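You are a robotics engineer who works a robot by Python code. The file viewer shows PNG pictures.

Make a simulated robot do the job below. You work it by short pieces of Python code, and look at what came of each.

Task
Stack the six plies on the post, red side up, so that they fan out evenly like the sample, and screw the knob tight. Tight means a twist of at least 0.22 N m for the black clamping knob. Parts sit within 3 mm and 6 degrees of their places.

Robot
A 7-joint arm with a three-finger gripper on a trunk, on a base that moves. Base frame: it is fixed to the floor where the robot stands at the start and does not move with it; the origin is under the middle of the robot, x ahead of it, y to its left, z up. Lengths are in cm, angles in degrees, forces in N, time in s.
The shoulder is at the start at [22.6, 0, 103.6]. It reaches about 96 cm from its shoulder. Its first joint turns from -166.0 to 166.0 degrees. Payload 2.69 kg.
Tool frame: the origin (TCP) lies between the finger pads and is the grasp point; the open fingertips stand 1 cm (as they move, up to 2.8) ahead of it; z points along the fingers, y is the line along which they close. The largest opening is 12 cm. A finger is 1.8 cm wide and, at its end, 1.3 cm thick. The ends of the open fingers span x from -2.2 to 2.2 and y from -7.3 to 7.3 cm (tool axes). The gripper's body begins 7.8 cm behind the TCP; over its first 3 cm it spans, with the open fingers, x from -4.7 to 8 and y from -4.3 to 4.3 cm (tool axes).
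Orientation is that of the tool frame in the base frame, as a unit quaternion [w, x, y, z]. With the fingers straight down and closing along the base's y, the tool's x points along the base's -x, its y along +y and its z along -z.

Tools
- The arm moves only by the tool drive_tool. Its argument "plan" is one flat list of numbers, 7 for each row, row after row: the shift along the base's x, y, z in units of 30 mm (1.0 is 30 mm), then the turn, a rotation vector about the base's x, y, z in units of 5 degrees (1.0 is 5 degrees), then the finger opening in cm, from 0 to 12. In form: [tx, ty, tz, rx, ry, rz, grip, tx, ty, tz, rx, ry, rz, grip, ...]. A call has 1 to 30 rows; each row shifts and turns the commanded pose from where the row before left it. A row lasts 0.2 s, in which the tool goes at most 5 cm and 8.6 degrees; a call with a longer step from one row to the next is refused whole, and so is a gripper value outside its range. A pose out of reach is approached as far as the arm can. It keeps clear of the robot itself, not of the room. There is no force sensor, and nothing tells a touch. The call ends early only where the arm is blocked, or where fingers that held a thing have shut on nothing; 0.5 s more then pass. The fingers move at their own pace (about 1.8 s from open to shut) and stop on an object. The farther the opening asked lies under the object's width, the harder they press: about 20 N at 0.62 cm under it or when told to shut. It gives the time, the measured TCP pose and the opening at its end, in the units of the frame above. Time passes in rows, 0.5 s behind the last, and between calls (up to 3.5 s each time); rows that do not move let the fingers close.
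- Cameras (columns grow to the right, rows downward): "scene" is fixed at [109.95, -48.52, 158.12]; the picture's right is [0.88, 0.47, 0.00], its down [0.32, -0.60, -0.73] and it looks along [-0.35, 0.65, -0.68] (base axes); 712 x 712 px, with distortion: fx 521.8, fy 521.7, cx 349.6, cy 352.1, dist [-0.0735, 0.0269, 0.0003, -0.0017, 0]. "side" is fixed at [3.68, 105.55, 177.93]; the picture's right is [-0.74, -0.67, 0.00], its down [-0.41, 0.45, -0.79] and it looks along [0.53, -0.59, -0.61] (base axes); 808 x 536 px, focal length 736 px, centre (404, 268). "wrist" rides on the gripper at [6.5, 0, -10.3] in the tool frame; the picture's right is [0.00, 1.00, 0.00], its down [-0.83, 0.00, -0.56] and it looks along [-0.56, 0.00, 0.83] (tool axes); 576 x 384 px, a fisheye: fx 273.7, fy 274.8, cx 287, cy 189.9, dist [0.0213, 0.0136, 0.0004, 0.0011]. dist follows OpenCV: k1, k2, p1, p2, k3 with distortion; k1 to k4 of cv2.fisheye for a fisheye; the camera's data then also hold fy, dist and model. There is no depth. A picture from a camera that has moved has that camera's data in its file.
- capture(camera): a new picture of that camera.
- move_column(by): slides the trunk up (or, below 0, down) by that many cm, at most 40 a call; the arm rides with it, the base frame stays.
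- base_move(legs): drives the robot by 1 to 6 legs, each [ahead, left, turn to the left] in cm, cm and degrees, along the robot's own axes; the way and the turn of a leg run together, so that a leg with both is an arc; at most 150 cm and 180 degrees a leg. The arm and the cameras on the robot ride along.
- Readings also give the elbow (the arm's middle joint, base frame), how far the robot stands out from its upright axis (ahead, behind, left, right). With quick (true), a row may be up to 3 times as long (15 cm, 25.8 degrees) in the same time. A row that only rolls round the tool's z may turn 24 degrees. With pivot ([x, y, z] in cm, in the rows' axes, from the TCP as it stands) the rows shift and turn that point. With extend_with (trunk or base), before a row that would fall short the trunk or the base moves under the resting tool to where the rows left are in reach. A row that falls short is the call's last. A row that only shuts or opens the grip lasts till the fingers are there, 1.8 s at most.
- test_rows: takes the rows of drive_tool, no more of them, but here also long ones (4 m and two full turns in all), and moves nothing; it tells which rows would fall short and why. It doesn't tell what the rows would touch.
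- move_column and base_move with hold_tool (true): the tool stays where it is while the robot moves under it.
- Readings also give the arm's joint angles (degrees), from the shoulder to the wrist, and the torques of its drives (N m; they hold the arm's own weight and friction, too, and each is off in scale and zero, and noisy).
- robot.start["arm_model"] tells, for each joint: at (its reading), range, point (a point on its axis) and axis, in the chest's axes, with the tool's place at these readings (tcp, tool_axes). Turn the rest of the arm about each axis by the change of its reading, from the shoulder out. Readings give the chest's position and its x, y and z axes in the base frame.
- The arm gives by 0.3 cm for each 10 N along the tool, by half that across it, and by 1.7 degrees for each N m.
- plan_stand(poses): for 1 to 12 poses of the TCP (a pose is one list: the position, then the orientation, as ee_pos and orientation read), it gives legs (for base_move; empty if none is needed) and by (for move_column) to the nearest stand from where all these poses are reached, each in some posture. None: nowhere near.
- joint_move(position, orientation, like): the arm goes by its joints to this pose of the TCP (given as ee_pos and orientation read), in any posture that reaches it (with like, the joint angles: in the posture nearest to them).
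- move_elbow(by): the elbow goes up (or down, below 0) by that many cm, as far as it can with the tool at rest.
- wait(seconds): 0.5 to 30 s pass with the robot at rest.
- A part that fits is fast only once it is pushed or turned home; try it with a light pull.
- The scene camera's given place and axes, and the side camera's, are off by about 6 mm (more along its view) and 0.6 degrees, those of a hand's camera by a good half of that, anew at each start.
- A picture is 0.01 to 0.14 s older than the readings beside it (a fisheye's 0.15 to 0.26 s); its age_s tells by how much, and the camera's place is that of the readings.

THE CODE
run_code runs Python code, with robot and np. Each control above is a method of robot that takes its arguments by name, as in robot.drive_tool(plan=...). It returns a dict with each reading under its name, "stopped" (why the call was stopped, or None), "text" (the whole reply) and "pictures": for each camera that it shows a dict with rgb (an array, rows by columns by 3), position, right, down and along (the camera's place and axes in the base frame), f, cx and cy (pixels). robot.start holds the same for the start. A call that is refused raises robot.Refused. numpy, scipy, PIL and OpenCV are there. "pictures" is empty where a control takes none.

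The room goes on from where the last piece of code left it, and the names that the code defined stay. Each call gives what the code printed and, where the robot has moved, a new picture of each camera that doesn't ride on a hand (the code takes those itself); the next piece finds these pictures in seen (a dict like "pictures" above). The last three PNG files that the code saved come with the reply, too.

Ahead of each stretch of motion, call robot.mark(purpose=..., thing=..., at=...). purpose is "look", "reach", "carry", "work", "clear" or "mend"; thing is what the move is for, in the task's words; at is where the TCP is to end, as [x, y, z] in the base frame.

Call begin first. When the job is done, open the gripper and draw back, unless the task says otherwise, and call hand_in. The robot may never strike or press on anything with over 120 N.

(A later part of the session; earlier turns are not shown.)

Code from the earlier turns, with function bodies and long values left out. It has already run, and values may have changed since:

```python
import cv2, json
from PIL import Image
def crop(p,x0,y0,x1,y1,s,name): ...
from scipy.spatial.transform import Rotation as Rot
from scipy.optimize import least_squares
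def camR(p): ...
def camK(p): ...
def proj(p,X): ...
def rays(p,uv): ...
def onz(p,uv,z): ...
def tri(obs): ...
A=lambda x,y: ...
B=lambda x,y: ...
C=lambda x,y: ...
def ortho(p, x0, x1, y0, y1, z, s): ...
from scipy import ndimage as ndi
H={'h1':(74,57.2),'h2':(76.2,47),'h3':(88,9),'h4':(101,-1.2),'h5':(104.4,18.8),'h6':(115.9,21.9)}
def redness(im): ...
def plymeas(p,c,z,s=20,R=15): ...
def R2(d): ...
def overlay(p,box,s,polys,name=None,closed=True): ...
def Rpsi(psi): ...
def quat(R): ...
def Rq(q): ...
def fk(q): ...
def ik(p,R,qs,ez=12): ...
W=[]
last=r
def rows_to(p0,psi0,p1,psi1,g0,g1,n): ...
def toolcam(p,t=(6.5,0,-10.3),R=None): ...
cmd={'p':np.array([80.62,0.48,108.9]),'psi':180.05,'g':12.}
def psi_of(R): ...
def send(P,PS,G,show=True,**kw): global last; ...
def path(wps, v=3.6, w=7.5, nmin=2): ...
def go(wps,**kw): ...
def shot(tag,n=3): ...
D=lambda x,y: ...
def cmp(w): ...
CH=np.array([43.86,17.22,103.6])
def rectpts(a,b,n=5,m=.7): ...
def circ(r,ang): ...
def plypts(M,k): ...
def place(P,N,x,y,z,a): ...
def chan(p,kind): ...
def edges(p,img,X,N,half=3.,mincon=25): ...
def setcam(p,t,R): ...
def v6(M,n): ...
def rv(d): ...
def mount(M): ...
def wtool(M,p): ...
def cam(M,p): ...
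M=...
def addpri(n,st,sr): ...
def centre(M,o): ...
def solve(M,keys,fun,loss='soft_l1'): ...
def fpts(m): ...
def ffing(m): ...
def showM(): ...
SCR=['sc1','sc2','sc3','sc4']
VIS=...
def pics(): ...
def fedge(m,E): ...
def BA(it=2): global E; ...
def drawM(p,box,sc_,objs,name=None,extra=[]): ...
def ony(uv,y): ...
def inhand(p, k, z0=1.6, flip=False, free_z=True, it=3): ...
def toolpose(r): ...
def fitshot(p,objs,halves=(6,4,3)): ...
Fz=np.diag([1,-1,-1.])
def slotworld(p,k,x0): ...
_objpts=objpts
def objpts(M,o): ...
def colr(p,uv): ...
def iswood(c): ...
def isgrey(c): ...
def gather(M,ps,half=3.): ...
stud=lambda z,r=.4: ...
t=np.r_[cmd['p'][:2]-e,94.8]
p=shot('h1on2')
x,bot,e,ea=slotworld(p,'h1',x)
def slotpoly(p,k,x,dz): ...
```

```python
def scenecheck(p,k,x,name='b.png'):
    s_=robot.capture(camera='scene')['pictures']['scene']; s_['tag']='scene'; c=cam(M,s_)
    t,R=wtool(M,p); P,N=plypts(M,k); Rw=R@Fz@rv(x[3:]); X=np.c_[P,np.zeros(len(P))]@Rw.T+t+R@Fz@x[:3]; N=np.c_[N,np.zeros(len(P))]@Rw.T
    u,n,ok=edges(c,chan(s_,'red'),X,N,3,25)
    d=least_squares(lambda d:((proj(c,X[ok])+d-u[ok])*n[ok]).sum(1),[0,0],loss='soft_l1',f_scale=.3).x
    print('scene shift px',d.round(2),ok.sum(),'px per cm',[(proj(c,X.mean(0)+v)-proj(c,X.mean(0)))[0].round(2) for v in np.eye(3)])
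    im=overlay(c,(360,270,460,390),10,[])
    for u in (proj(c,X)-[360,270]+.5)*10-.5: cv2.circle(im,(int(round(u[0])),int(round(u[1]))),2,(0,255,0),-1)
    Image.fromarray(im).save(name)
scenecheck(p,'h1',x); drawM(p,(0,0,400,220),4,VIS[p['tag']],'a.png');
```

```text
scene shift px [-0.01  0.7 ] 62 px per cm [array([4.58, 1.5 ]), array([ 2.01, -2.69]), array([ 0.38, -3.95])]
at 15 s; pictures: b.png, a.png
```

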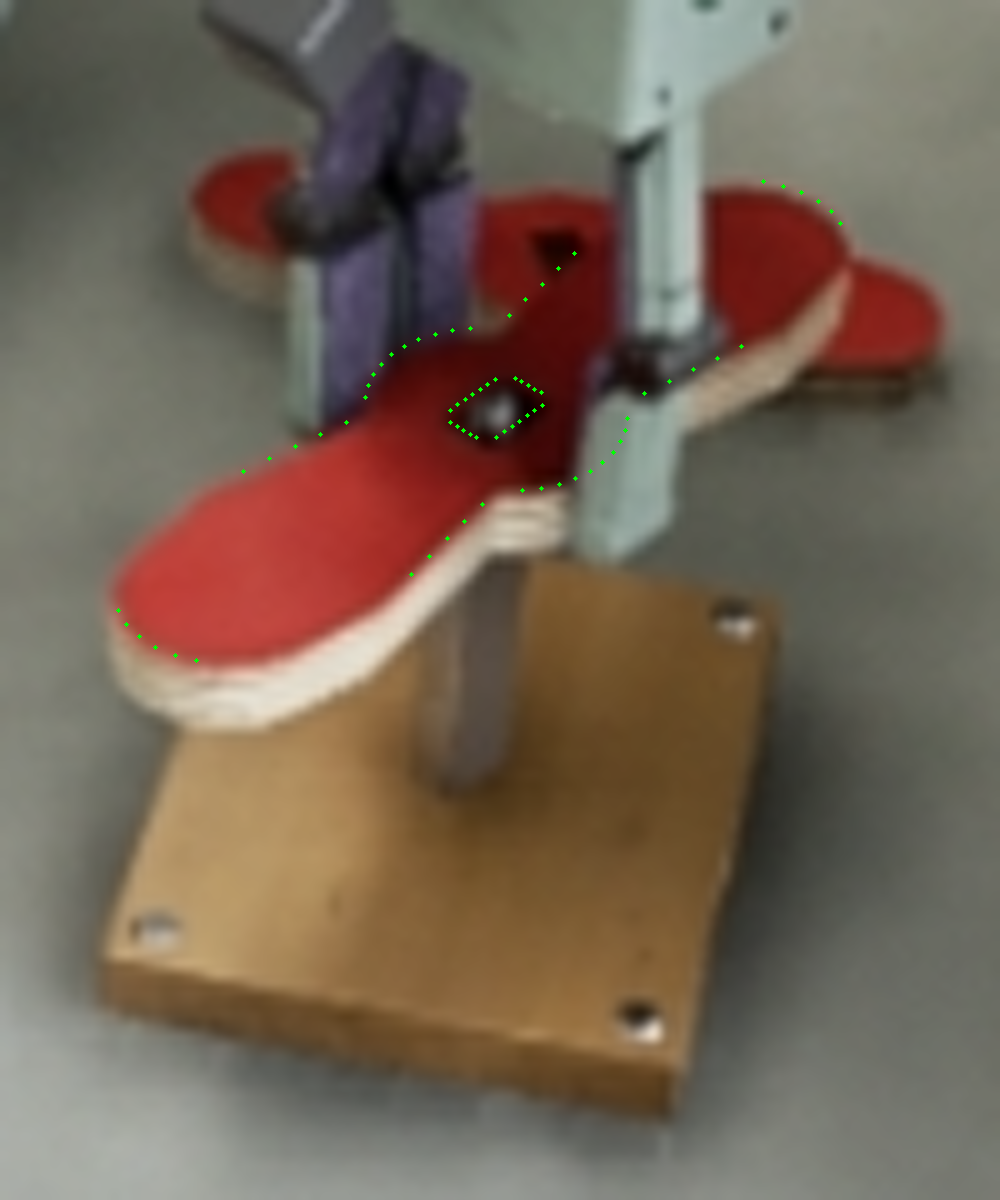

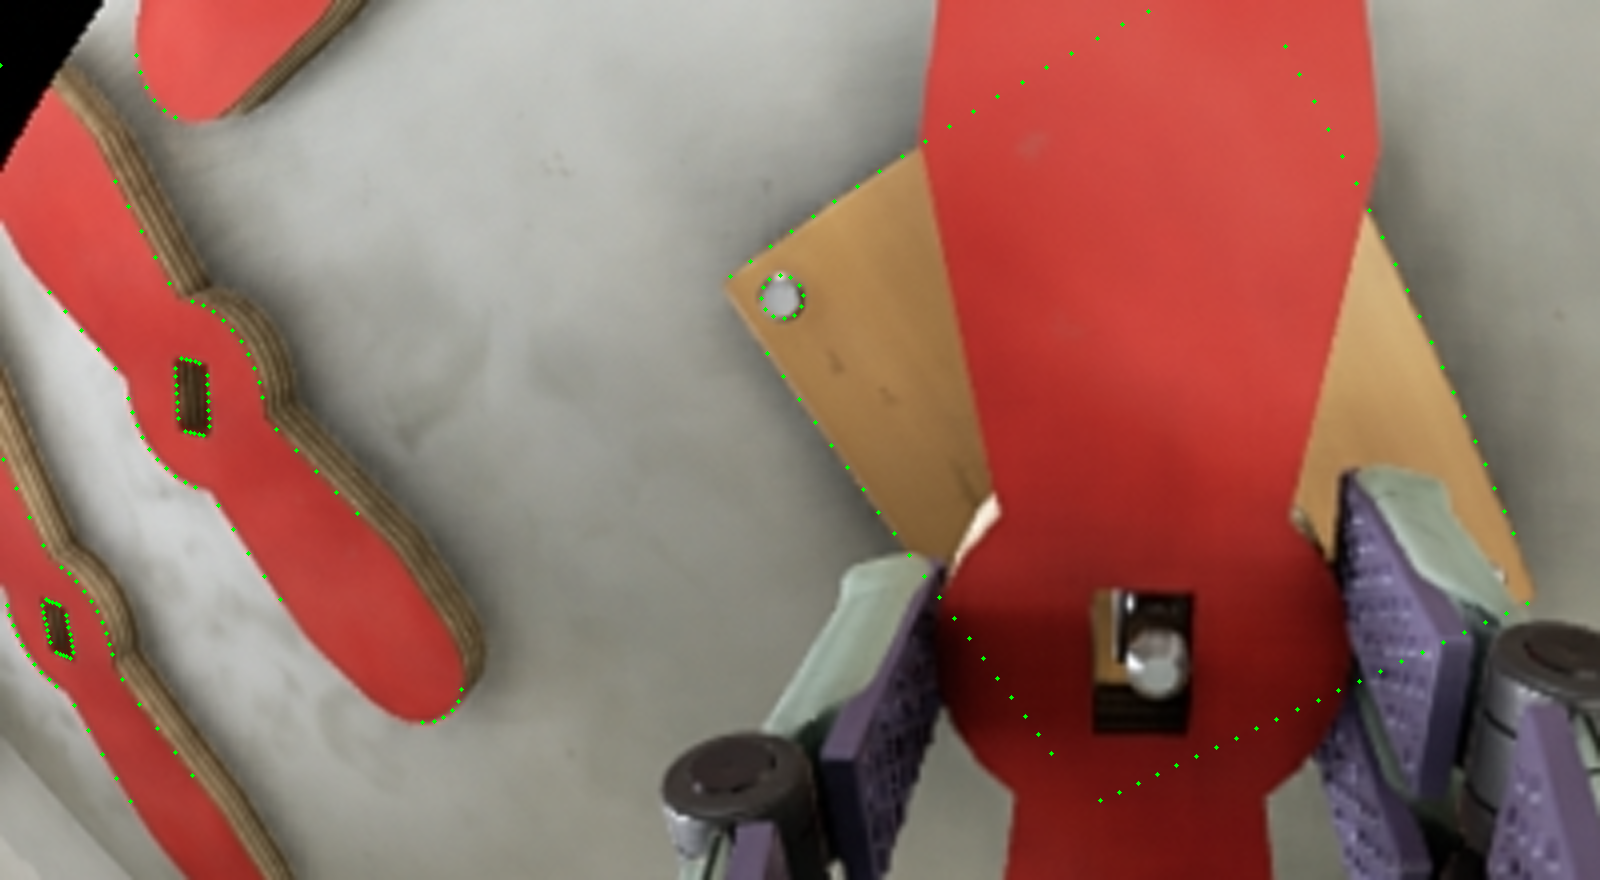

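```python
t=np.r_[cmd['p'][:2]-e,94.5]
r=send([t,t],[253.1]*2,[4.55]*2)
p=shot('h1on3'); cmp(p); fitshot(p,['h3','h5','h6','sc4','plate']); x,bot,e,ea=slotworld(p,'h1',x)
drawM(p,(255,130,320,200),12,['post'],'a.png',[stud(93.3),slotpoly(p,'h1',x,0),slotpoly(p,'h1',x,1.38)]);
```

```text
stopped None t 16.0 cmd [81.56 28.54 94.5 ] 253.1 ee [81.48, 28.52, 94.62] psi 252.8 tilt [0.02 0.16] g 5.19 fk [81.64 28.63 94.52]
   q [-96.1, 107.6, 68.4, 136.5, 62.6, 91.3, 63.0] tau [-1.05, 13.85, -6.01, -6.44, -0.06, -0.1, 0.03] elbow [53.71, 51.49, 115.78] chest [43.93, 17.32, 103.5]
h1on3 fk-cmd [0.09 0.09 0.02] [ 0.14 -0.1  -0.28] ee-cmd [-0.08 -0.02  0.12] [ 0.16 -0.02 -0.35] cam-cmd [-0.09 -0.01 -0.16] [-0.06 -0.06  0.07]
h1on3 delta [ 0.04 -0.22  0.   -0.13  0.02  0.1 ] [('h3', 6), ('h5', 70), ('h6', 58), ('sc4', 12), ('plate', 33)] rms 0.62 tool [81.646 28.524 94.518] psi 253.09 tilt [0.08 0.01] minus cmd [ 0.089 -0.014  0.018]
inhand h1 [-0.17  -0.053 -1.751  0.092  0.259 -0.301] n 68 rms 0.24 slot [-0.     0.     0.56   2.043  1.245] 40
slot bottom [81.654 28.708 91.387] err xy [-0.039 -0.04 ] along/across [-0.05   0.025] ang 0.29 ply tilt [-0.25 -0.23]
at 16 s; pictures: scene, side, a.png
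```

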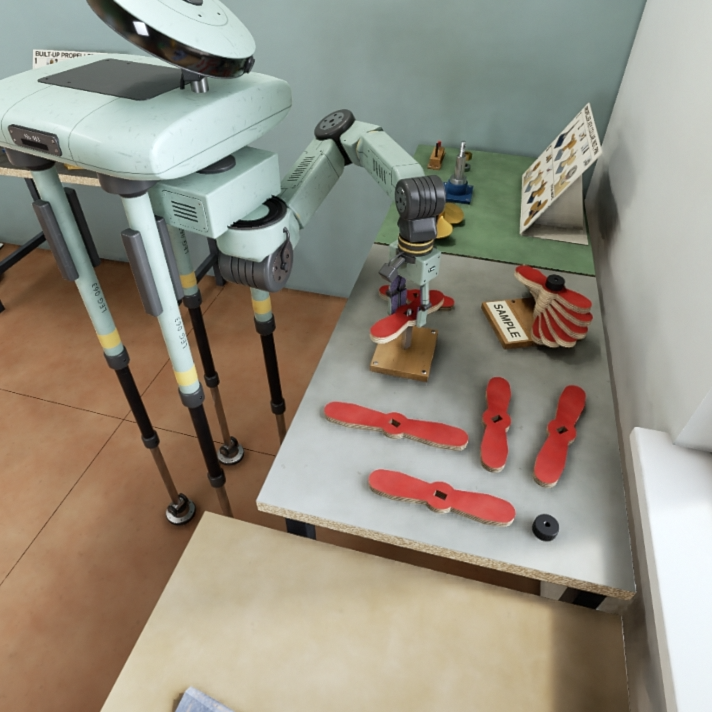

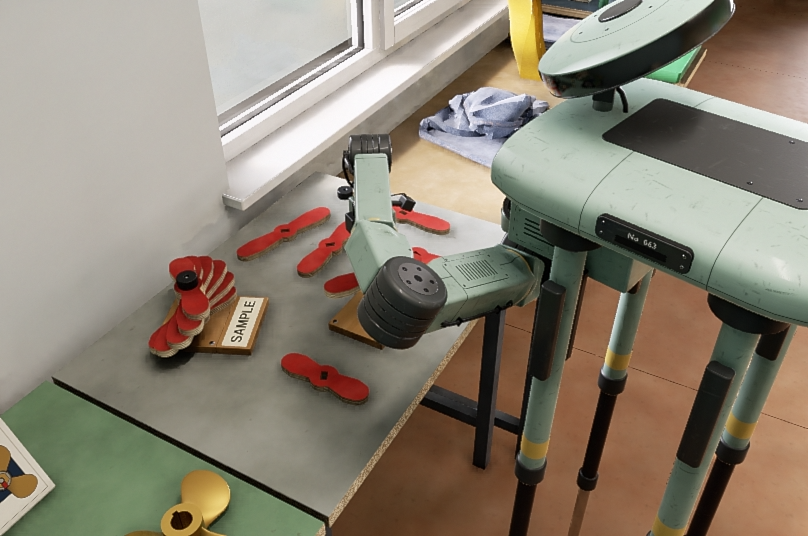

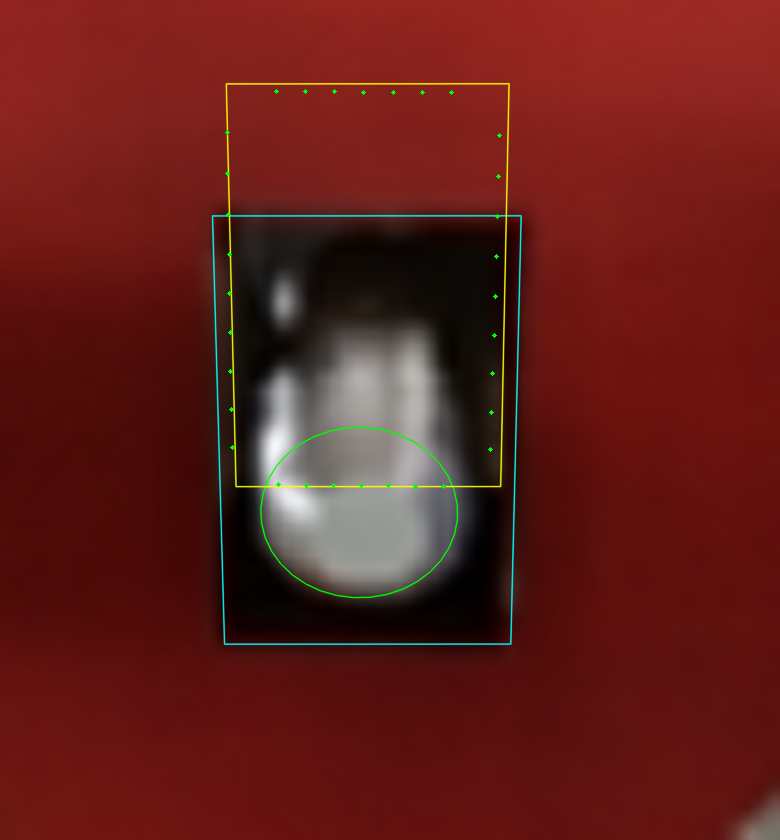

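```python
t=cmd['p'][:2]-e
r=send([np.r_[t,94.4],np.r_[t,94.1],np.r_[t,93.7],np.r_[t,93.7]],[253.1]*4,[4.55]*4)
p=shot('h1in'); cmp(p); fitshot(p,['h3','h5','h6','sc4','plate']); x,bot,e,ea=slotworld(p,'h1',x)
drawM(p,(255,130,320,200),12,['post'],'a.png',[stud(93.3),slotpoly(p,'h1',x,0),slotpoly(p,'h1',x,1.38)]);
```

```text
stopped None t 16.9 cmd [81.6  28.58 93.7 ] 253.1 ee [81.64, 28.61, 93.63] psi 252.8 tilt [0.02 0.16] g 5.19 fk [81.68 28.71 93.69]
   q [-96.0, 107.2, 69.7, 137.0, 63.8, 90.7, 62.8] tau [-0.93, 14.22, -6.31, -6.14, -0.09, -0.14, 0.04] elbow [53.41, 51.22, 115.24] chest [43.93, 17.32, 103.5]
h1in fk-cmd [ 0.08  0.13 -0.01] [ 0.22 -0.01 -0.22] ee-cmd [ 0.04  0.03 -0.07] [ 0.16 -0.02 -0.35] cam-cmd [-0.04  0.04  0.03] [ 0.   -0.03  0.08]
h1in delta [ 0.04 -0.25  0.31 -0.16 -0.02  0.09] [('h3', 5), ('h5', 70), ('h6', 55), ('sc4', 12), ('plate', 32)] rms 0.65 tool [81.685 28.577 94.001] psi 253.14 tilt [0.04 0.05] minus cmd [ 0.089 -0.001  0.301]
inhand h1 [-0.166 -0.055 -1.76   0.153  0.319 -0.303] n 69 rms 0.28 slot [ 1.000e-03 -2.000e-03  4.540e-01  2.035e+00  1.245e+00] 40
slot bottom [81.687 28.761 90.862] err xy [-0.006  0.012] along/across [0.01  0.009] ang 0.23 ply tilt [-0.28 -0.31]
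at 17 s; pictures: scene, side, a.png
```

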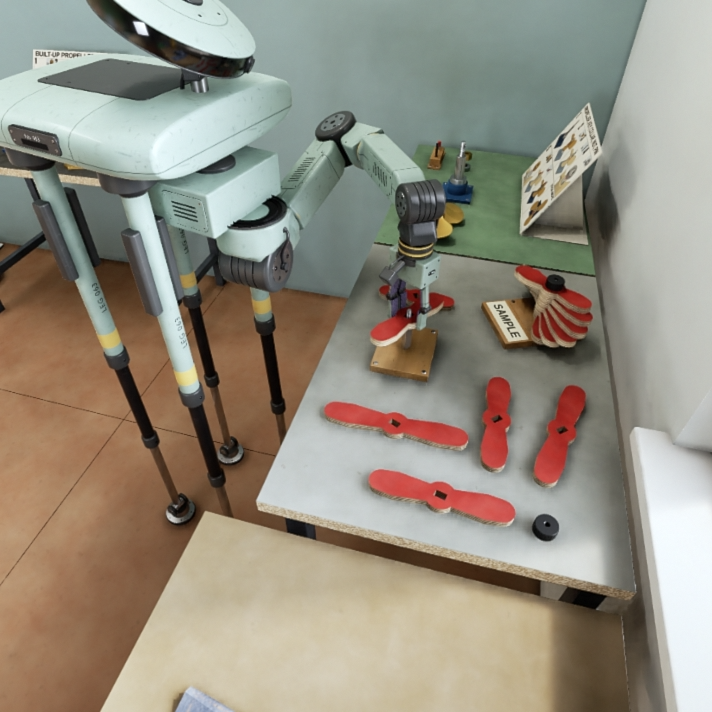

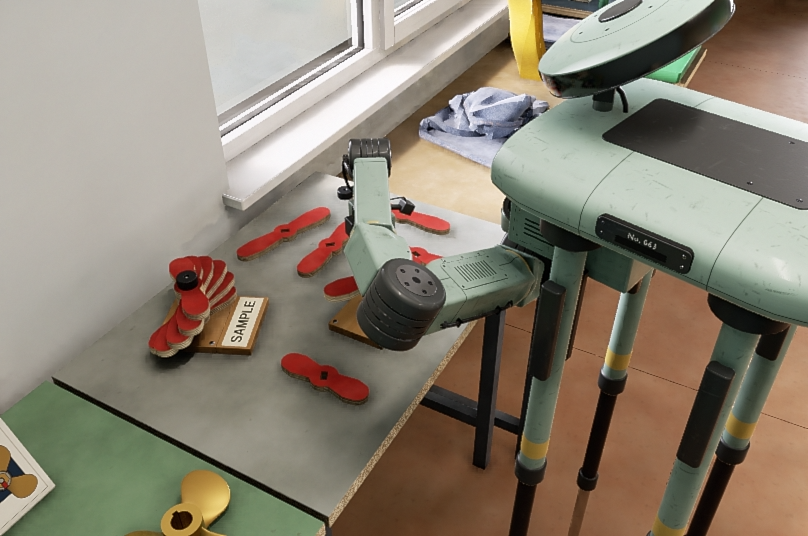

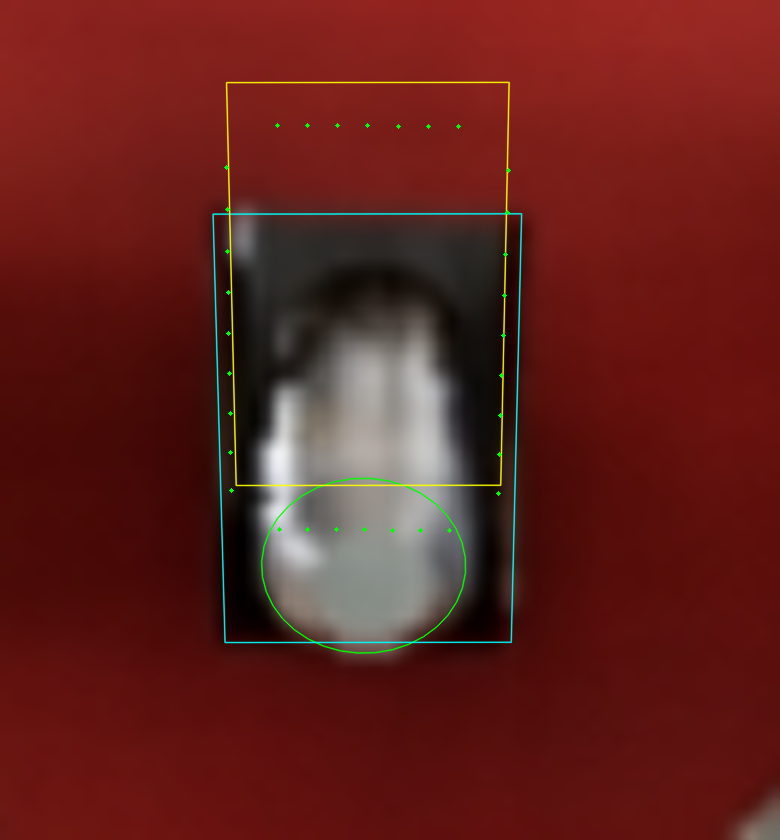

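```python
r=go([(np.r_[cmd['p'][:2],86.3],253.1,4.55)],v=1.4)
p=shot('h1down'); cmp(p); fitshot(p,['h5','h6','sc4','sc1','plate']); x,bot,e,ea=slotworld(p,'h1',x)
drawM(p,(0,0,576,384),2,VIS[p['tag']],'w.png');
```

```text
stopped None t 18.6 cmd [81.6  28.58 86.3 ] 253.1 ee [81.58, 28.5, 86.67] psi 252.8 tilt [0.12 0.23] g 5.19 fk [81.67 28.65 86.57]
   q [-94.7, 103.4, 81.4, 141.1, 75.2, 85.1, 60.2] tau [0.3, 12.5, -4.86, -1.6, -1.11, -0.7, 0.06] elbow [54.59, 52.28, 112.45] chest [43.9, 17.34, 103.53]
h1down fk-cmd [0.08 0.07 0.27] [ 0.31 -0.08 -0.15] ee-cmd [-0.02 -0.08  0.37] [ 0.23 -0.12 -0.35] cam-cmd [0.   0.01 0.14] [-0.11 -0.03  0.26]
h1down delta [ 0.07 -0.23  0.11 -0.02  0.03  0.07] [('h5', 14), ('h6', 7), ('sc4', 12), ('plate', 44)] rms 0.69 tool [81.702 28.54  86.662] psi 253.19 tilt [0.01 0.31] minus cmd [ 0.106 -0.038  0.362]
inhand h1 [-0.144 -0.056 -1.741 -0.205  0.019 -0.308] n 42 rms 0.37 slot [ 210.628    4.642    3.186 -419.172   13.94 ] 10
slot bottom [  24.131 -173.949   82.35 ] err xy [ -57.561 -202.697] along/across [-210.674   -3.987] ang 3.01 ply tilt [ 0.18 -0.39]
at 19 s; pictures: scene, side, w.png
```

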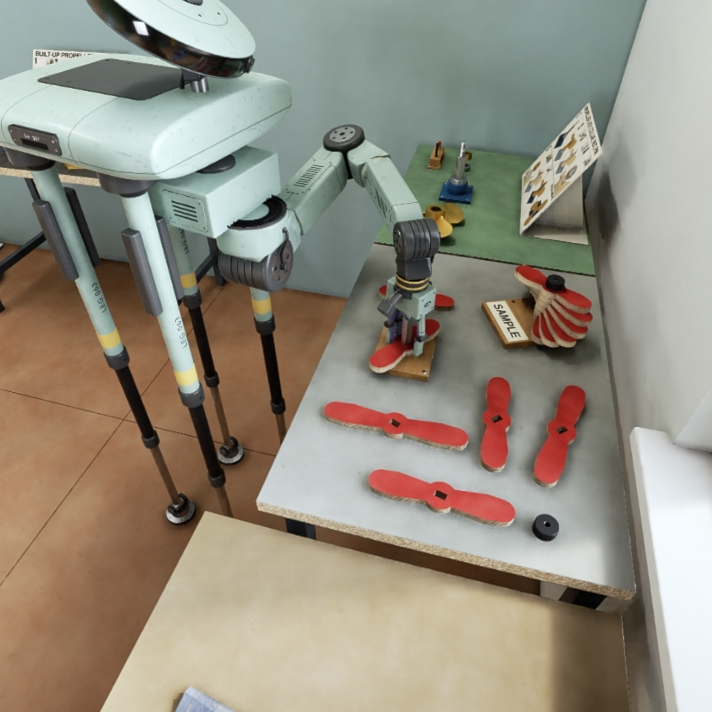

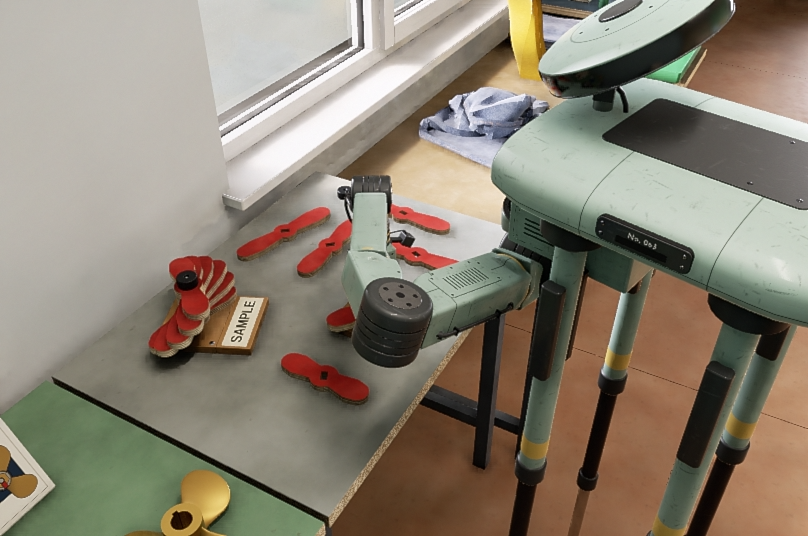

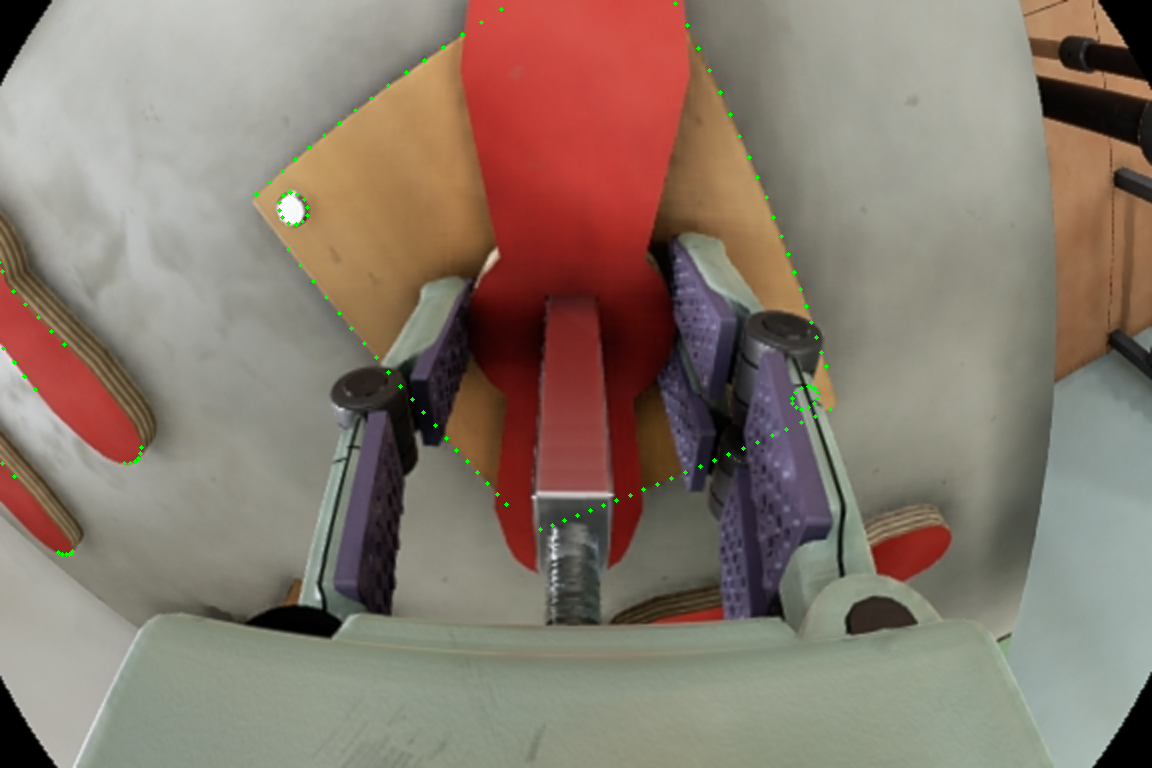

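```python
robot.mark(purpose="clear",thing="first ply",at=[81.6,28.6,97.8])
c0=cmd['p'].copy(); X=path([(np.r_[c0[:2],97.8],253.1,7.6)],v=3.)
X[:,4]=7.6; X=np.vstack([np.r_[c0,253.1,7.6],X])
r=send(X[:,:3],X[:,3],X[:,4])
p=shot('h1left'); cmp(p); fitshot(p,['h3','h5','h6','sc4','plate'])
def fitstack(p,k,z0,a0):
    o='s'+k; M.update({o+'x':M['px'],o+'y':M['py'],o+'z':z0,o+'a':a0}); v=VIS[p['tag']]; VIS[p['tag']]=[o]
    for h in(6,3,3):
        E=gather(M,[p],h); 
        E=[(a,b,u[np.flatnonzero(ok)>=24],n[np.flatnonzero(ok)>=24],ok&(np.arange(len(ok))>=24),s) for a,b,u,n,ok,s in E]
        solve(M,[o+c for c in'xyza'],lambda m:fedge(m,E))
    VIS[p['tag']]=v; print(o,[round(M[o+c],3) for c in'xyza'],len(E[0][2]),'rms %.2f'%np.sqrt(np.mean(fedge(M,E)**2)))
fitstack(p,'h1',84.8,73)
drawM(p,(0,0,576,384),2,VIS[p['tag']]+['sh1','post'],'w.png');
```

```text
stopped None t 20.9 cmd [81.6  28.58 97.8 ] 253.1 ee [81.46, 28.44, 97.89] psi 253.0 tilt [ 0.39 -0.14] g 7.53 fk [81.47 28.5  97.87]
   q [-96.6, 109.3, 63.6, 134.1, 58.1, 93.8, 63.8] tau [-0.23, 14.67, -5.87, -7.23, -0.21, -0.02, -0.01] elbow [52.91, 50.9, 116.9] chest [43.92, 17.32, 103.59]
h1left fk-cmd [-0.12 -0.08  0.07] [-0.09 -0.33 -0.22] ee-cmd [-0.14 -0.14  0.09] [-0.14 -0.39 -0.09] cam-cmd [-0.4  -0.34  0.11] [-0.2  -0.1   0.05]
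h1left delta [ 0.1  -0.16 -0.29 -0.12 -0.08  0.1 ] [('h3', 6), ('h5', 70), ('h6', 68), ('sc4', 12), ('plate', 56)] rms 0.52 tool [81.54  28.456 97.581] psi 253.16 tilt [ 0.4  -0.21] minus cmd [-0.056 -0.122 -0.219]
sh1 [np.float64(81.712), np.float64(28.768), np.float64(84.767), np.float64(73.047)] 46 rms 0.49
at 21 s; pictures: scene, side, w.png
```

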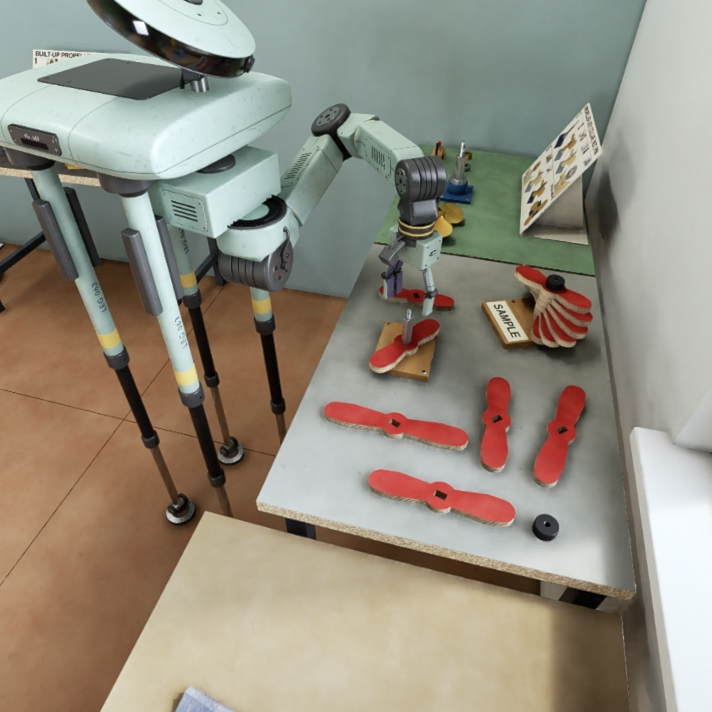

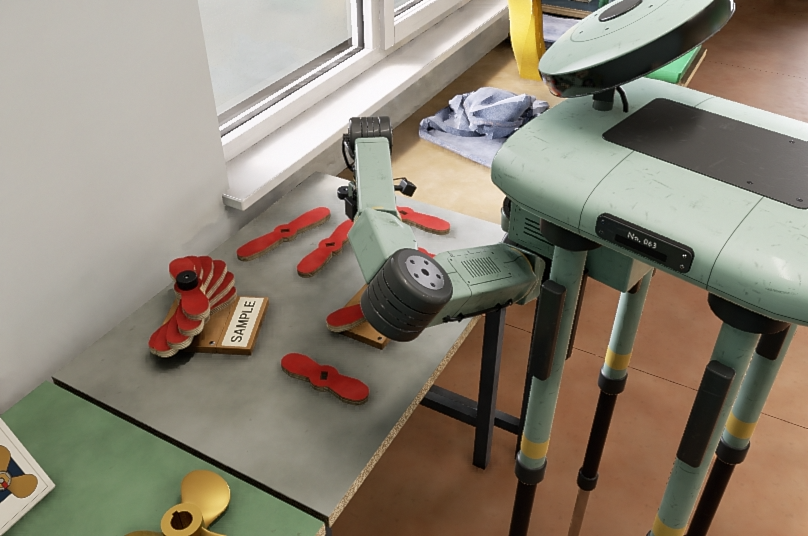

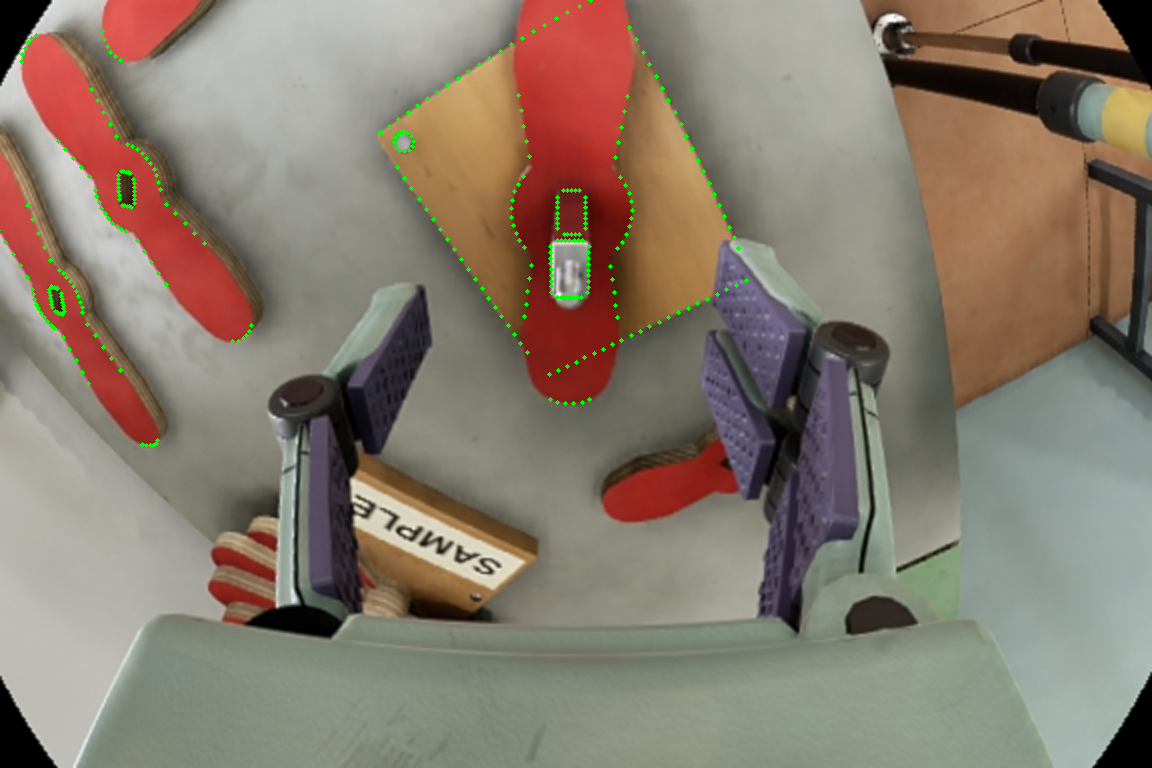

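```python
def settle():
    global last; last=robot.wait(seconds=0.5); return last
r=settle(); print(r['clock'],r['ee_pos'],r['joint angles'],r['chest position'])
p=shot('h1left2'); cmp(p); fitshot(p,['h3','h5','h6','sc4','plate','post']); fitstack(p,'h1',84.8,73)
drawM(p,(265,105,310,165),14,['post'],'a.png',[stud(93.3)]);
# elbow forecast for the far picks (least-change IK)
def sim(q,wps,p0,ps0):
    out=[];q=np.array(q,float);p0=np.array(p0,float)
    for p1,ps1 in wps:
        for s in np.linspace(0,1,30)[1:]:
            p=p0+(np.array(p1)-p0)*s-CH;R=Rpsi(ps0+(ps1-ps0)*s)
            for it in range(2):
                f=lambda q:np.r_[fk(q)[0]-p,Rot.from_matrix(fk(q)[1]@R.T).as_rotvec()*50]; f0=f(q)
                J=np.array([(f(q+d*.01)-f0)/.01 for d in np.eye(7)]).T; q=q-np.linalg.pinv(J)@f0
        p0=np.array(p1,float);ps0=ps1; print(p1,ps1,q.round(0),(fk(q)[2][3]+CH).round(1))
sim(r['joint angles'],[([101.5,-1.2,91],191.5),([101.5,-1.2,84.7],191.5)],cmd['p'],cmd['psi'])
```

```text
21.4 [81.48, 28.44, 97.85] [-96.6, 109.3, 63.6, 134.1, 58.1, 93.8, 63.8] [43.93, 17.32, 103.59]
h1left2 fk-cmd [-0.11 -0.08  0.07] [-0.09 -0.32 -0.22] ee-cmd [-0.12 -0.14  0.05] [-0.12 -0.23 -0.09] cam-cmd [-0.4  -0.3   0.11] [-0.18 -0.1   0.02]
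h1left2 delta [ 0.08 -0.18 -0.03 -0.09 -0.01  0.11] [('h3', 6), ('h5', 70), ('h6', 69), ('sc4', 12), ('plate', 56), ('post', 27)] rms 0.62 tool [81.53  28.437 97.838] psi 253.16 tilt [ 0.33 -0.17] minus cmd [-0.065 -0.142  0.038]
sh1 [np.float64(81.723), np.float64(28.767), np.float64(84.73), np.float64(73.051)] 46 rms 0.52
[101.5, -1.2, 91] 191.5 [-30. 107.  88.  99.  73.  89.  99.] [ 85.5  31.2 114. ]
[101.5, -1.2, 84.7] 191.5 [-29. 102.  93. 101.  78.  84.  98.] [ 86.3  31.5 111.1]
at 21 s; pictures: scene, side, a.png
```

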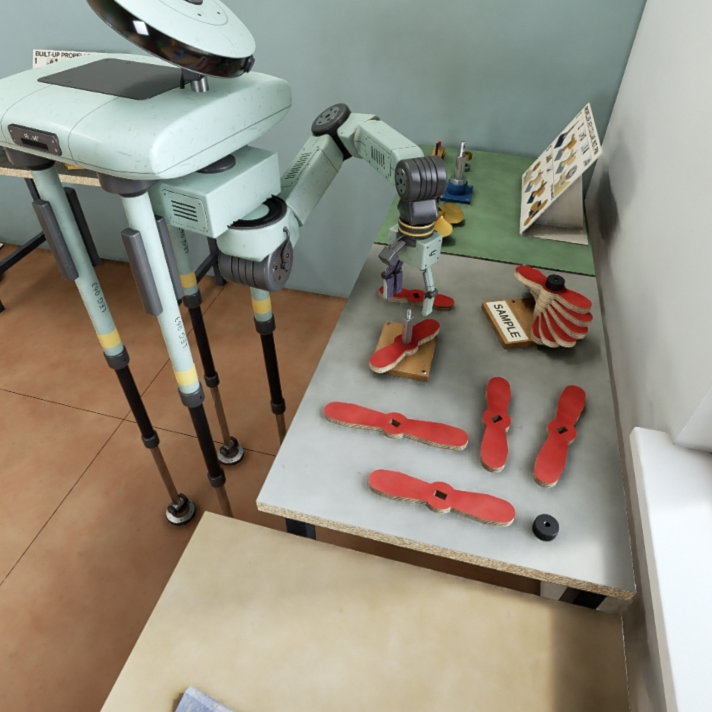

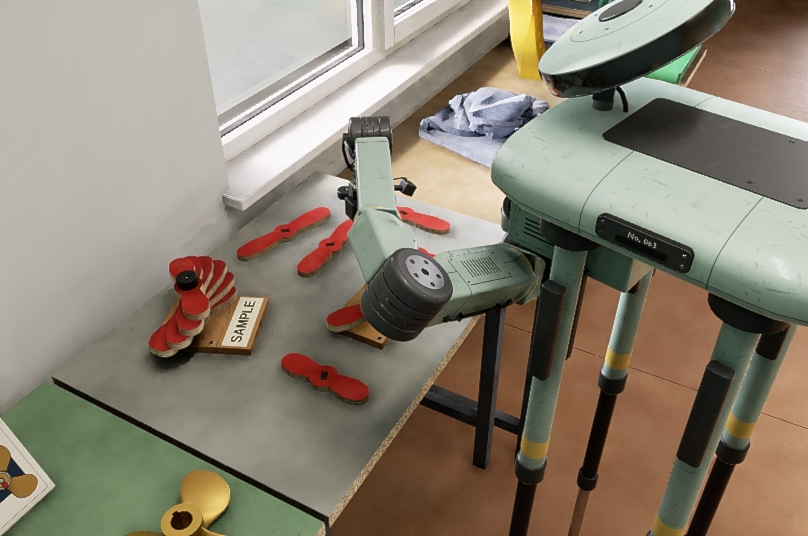

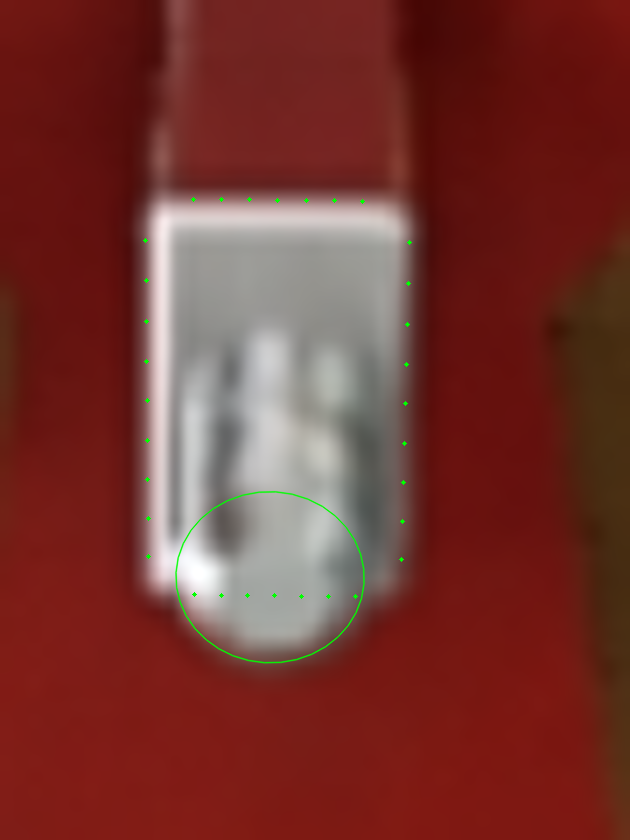

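```python
for t in('post1','h1hover','h1pre','h1over','h1down'): addpri(t,.2,.3)
for t in('h1on','h1on2','h1in','h1left'): VIS.pop(t,None)
VIS['h1down']=['h5','h6','sc4','plate']
def BA(it=2):
    global E
    tags=set(['m']+[p['tag'] for p in pics()]); used=set(o for p in pics() for o in VIS[p['tag']])
    keys=[k for k in M if (k.rsplit('_',1)[0] in tags if '_' in k else (k[:2]!='sh' or k[:3] in used))]
    for i in range(it):
        E=gather(M,pics()); s=solve(M,keys,lambda m:np.r_[fedge(m,E)*.6,fpts(m)])
    print('rms',np.sqrt(np.mean(fedge(M,E)**2)),np.median(abs(fedge(M,E)))); return s
def showM():
    for n in['m']+[w['tag'] for w in pics()]: print(n,v6(M,n).round(2))
    print({k:round(float(v),2) for k,v in M.items() if '_' not in k and k[-2:] not in('wa','wb')})
BA(2);showM()
g=np.array([M['h4x'],M['h4y'],M['zp']+1.68]); print(g)
robot.mark(purpose="reach",thing="second ply",at=[float(v) for v in g.round(1)])
r=go([([88,19,97.5],233,7.6),(g+[0,0,5],M['h4a']+180,7.6)]); settle()
p=shot('h4hover'); cmp(p); fitshot(p,['h3','h4','h5','h6'])
drawM(p,(0,0,576,384),2,VIS[p['tag']],'w.png');
```

```text
rms 0.5603969439190958 0.2517942932120585
m [ 0.13  0.07 -0.1  -0.08  0.   -0.64]
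scene [ 0.75 -0.53 -0.03  0.03 -0.02  0.52]
side [-0.38 -0.11 -0.18  0.1  -0.04  0.33]
afterbase [-0.01  0.08  0.03 -0.01 -0.07 -0.01]
post1 [ 0.06 -0.05 -0.05  0.14 -0.02 -0.22]
h1hover [ 0.04 -0.05  0.04 -0.31 -0.22  0.07]
h1grip [ 0.03  0.04  0.01 -0.02  0.    0.04]
h1pre [-0.11  0.23  0.05  0.16  0.12 -0.54]
h1over [-0.11  0.13 -0.1   0.    0.1   0.09]
h1on3 [-0.03 -0.09 -0.   -0.06  0.03  0.04]
h1down [ 0.   -0.09  0.12  0.01  0.06  0.02]
h1left2 [ 0.01 -0.04 -0.04 -0.02  0.01  0.04]
{'sa': 2.02, 'sb': 1.21, 'Rh': 2.62, 'Rt': 2.07, 'zp': 83.13, 'rs': 0.46, 'bu': 5.0, 'bv': 6.49, 'bx': 81.56, 'by': 28.75, 'bz': 83.56, 'ba': 13.43, 'pa': 2.03, 'pb': 1.24, 'px': 81.56, 'py': 28.77, 'pz': 91.47, 'pang': 72.83, 'h1x': 73.77, 'h1y': 57.47, 'h1a': 27.36, 'h1rel': 0.79, 'h1L': 10.15, 'h2x': 76.16, 'h2y': 47.21, 'h2a': 10.81, 'h2rel': -59.81, 'h2L': 9.16, 'h3x': 88.29, 'h3y': 9.06, 'h3a': 12.38, 'h3rel': -24.16, 'h3L': 13.59, 'h4x': 101.4, 'h4y': -1.13, 'h4a': 11.45, 'h4rel': -10.34, 'h4L': 12.2, 'h5x': 104.68, 'h5y': 19.11, 'h5a': 104.0, 'h5rel': -48.51, 'h5L': 11.27, 'h6x': 116.24, 'h6y': 22.3, 'h6a': 88.43, 'h6rel': -34.57, 'h6L': 12.84, 'dilwrist': -0.03, 'dilscene': -0.01, 'dilside': -0.03, 'qa': 11.97, 'qb': 14.96, 'qz': 83.48, 'sh1x': 81.72, 'sh1y': 28.77, 'sh1z': 84.73, 'sh1a': 73.05}
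[101.39999563  -1.13456106  84.81493054]
stopped None t 24.2 cmd [101.4   -1.13  89.81] 191.5 ee [101.52, -1.31, 89.95] psi 191.3 tilt [ 0.24 -0.09] g 7.53 fk [101.54  -1.18  89.67]
   q [-29.7, 103.1, 87.0, 99.4, 76.6, 90.7, 98.4] tau [-0.01, 22.49, -7.77, -3.93, -0.17, 0.02, -0.02] elbow [85.99, 31.23, 111.8] chest [43.93, 17.31, 103.57]
h4hover fk-cmd [ 0.18 -0.08 -0.08] [ 0.07 -0.09  0.02] ee-cmd [ 0.13 -0.19  0.12] [0.11 0.01 0.03] cam-cmd [0.1  0.23 0.19] [ 0.06 -0.1  -0.08]
h4hover delta [-0.03 -0.02 -0.02  0.02  0.06 -0.06] [('h3', 21), ('h4', 70), ('h5', 68), ('h6', 40)] rms 1.35 tool [101.61   -1.052  89.718] psi 191.59 tilt [0.03 0.08] minus cmd [ 0.21   0.082 -0.097]
at 25 s; pictures: scene, side, w.png
```

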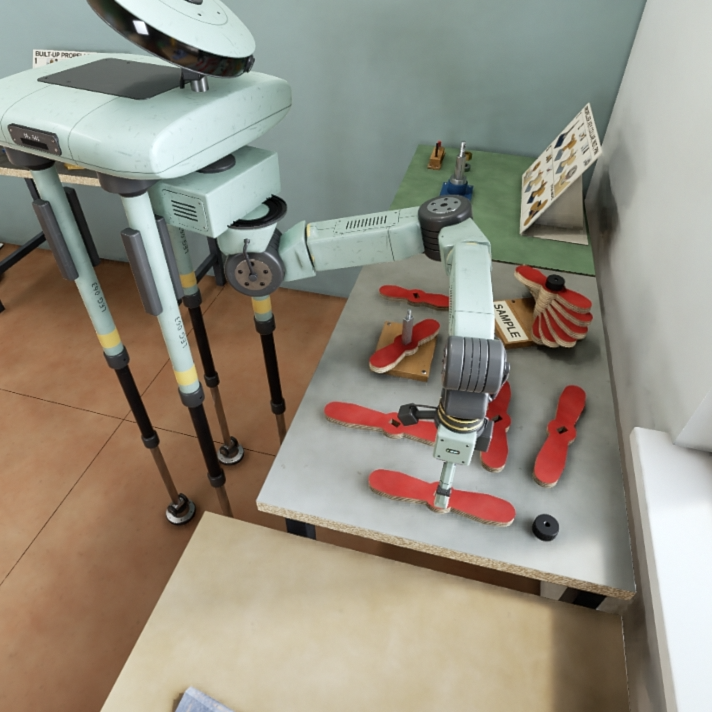

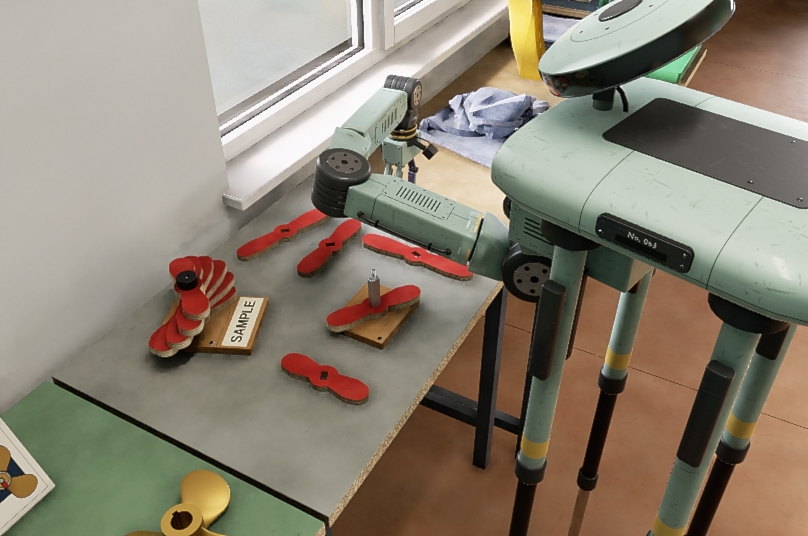

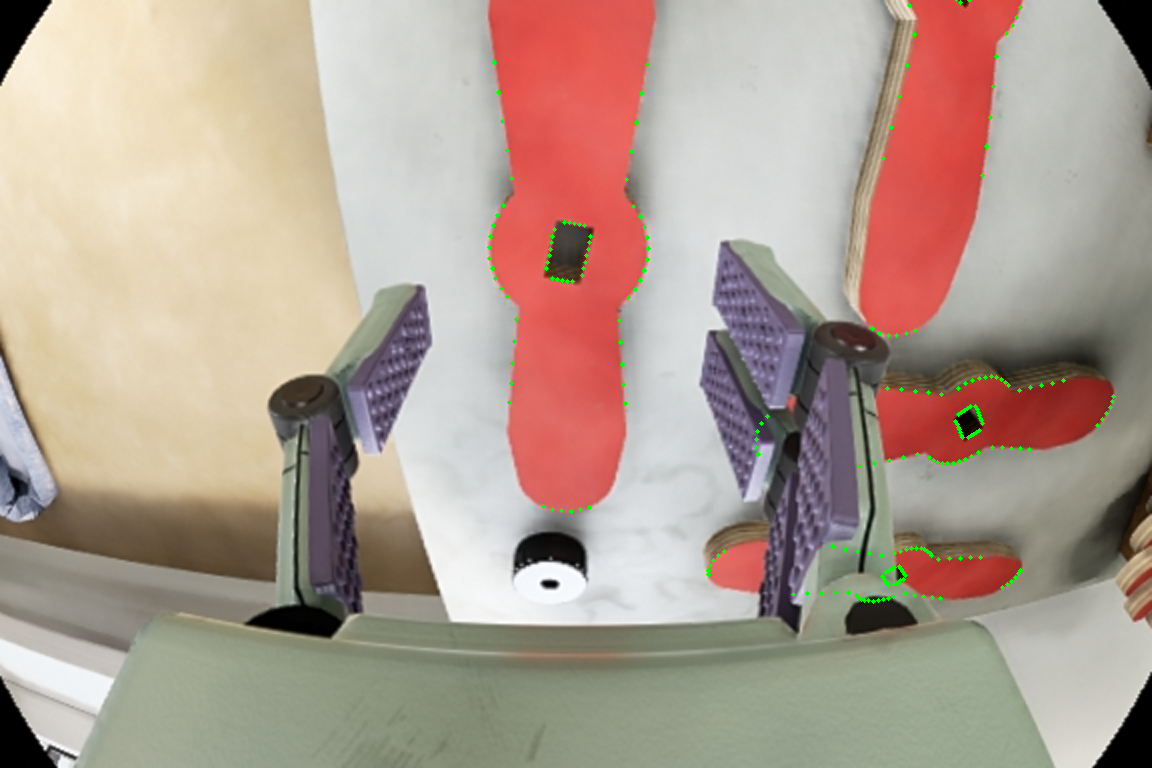

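```python
def grab(k,off,psi,name):
    g=np.array([M[k+'x'],M[k+'y'],M['zp']+1.62])-off
    X=path([(g+[0,0,2],psi,7.2),(g,psi,7.0)],v=2.0); X=np.vstack([X,np.r_[X[-1,:4],4.55]])
    r=send(X[:,:3],X[:,3],X[:,4]); p=shot(k+'grip'); x,y=inhand(p,k); return p,x,y
def aim(x,y,zbot,off,near):
    psi=M['pang']-x[5]-y[2]; psi+=180*round((near-psi)/180)
    d=Rpsi(psi)@Fz@(x[:3]+rv(x[3:])@[y[0],y[1],-1.38])
    return np.array([M['px'],M['py'],zbot])-d-off,psi
M['pang']=73.1
p,x,y=grab('h4',np.array([.2,.08,-.05]),191.4,'second ply')
assert abs(last['gripper_width']-5.2)<.15 and abs(x[0])<.4 and abs(x[1])<.3
OFF=np.array([.02,.115,.02])
t,psi=aim(x,y,94.0,OFF,265); print(t,psi)
robot.mark(purpose="carry",thing="second ply",at=[81.5,28.7,87.9])
c0=cmd['p']
r=go([(c0+[-.3,.4,4.5],193,4.55),([94,10,96],220,4.55),(t+[1.2,-2,1.6],psi-3,4.55),(t+[0,0,1],psi,4.55),(t,psi,4.55)]); settle()
p=shot('h4over'); cmp(p); fitshot(p,['h3','h5','h6','sc4','sc1','plate']); x,bot,e,ea=slotworld(p,'h4',x)
drawM(p,(0,0,576,384),2,VIS[p['tag']],'w.png');
drawM(p,(255,110,320,200),10,['post'],'a.png',[stud(93.45),slotpoly(p,'h4',x,0),slotpoly(p,'h4',x,1.38)]);
```

```text
stopped None t 26.9 cmd [101.2   -1.21  84.8 ] 191.4 ee [101.2, -1.25, 84.8] psi 191.5 tilt [0. 0.] g 5.18 fk [101.27  -1.22  84.79]
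   q [-29.7, 99.8, 91.1, 101.4, 80.6, 87.1, 97.2] tau [-0.56, 22.22, -7.92, -2.81, -0.12, 0.04, 0.0] elbow [86.66, 31.43, 109.83] chest [43.94, 17.3, 103.57]
inhand h4 [-0.022 -0.062 -1.665  0.101  0.101 -0.22 ] n 70 rms 0.29 slot [-4.0000e-03  2.0000e-03 -1.1968e+01  2.0280e+00  1.2190e+00] 40
[81.59800462 28.61894516 97.02484059] 265.28739651006526
stopped None t 30.4 cmd [81.6  28.62 97.02] 265.3 ee [81.6, 28.6, 97.02] psi 264.9 tilt [-0.07  0.25] g 5.18 fk [81.62 28.59 97.01]
   q [-95.5, 107.5, 64.5, 134.5, 59.9, 94.8, 50.7] tau [-1.04, 14.38, -6.07, -6.82, -0.05, -0.1, -0.01] elbow [53.98, 51.15, 115.79] chest [43.94, 17.3, 103.55]
h4over fk-cmd [ 0.06 -0.01 -0.01] [ 0.04 -0.09 -0.24] ee-cmd [ 0.01 -0.02  0.02] [ 0.16 -0.01 -0.39] cam-cmd [-0.03 -0.04  0.06] [-0.05  0.01  0.07]
h4over delta [-0.03 -0.02 -0.   -0.01  0.02 -0.01] [('h5', 67), ('h6', 45), ('sc4', 12), ('plate', 30)] rms 0.50 tool [81.599 28.701 97.016] psi 265.21 tilt [0.07 0.03] minus cmd [ 0.001  0.082 -0.008]
inhand h4 [-0.064 -0.075 -1.732  0.546  0.18  -0.179] n 62 rms 0.42 slot [-1.3000e-02 -2.0000e-03 -1.3044e+01  2.0560e+00  1.2590e+00] 33
slot bottom [81.547 28.788 93.905] err xy [-0.016  0.021] along/across [0.015 0.021] ang -1.11 ply tilt [-0.63 -0.16]
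at 31 s; pictures: scene, side, w.png, a.png
```

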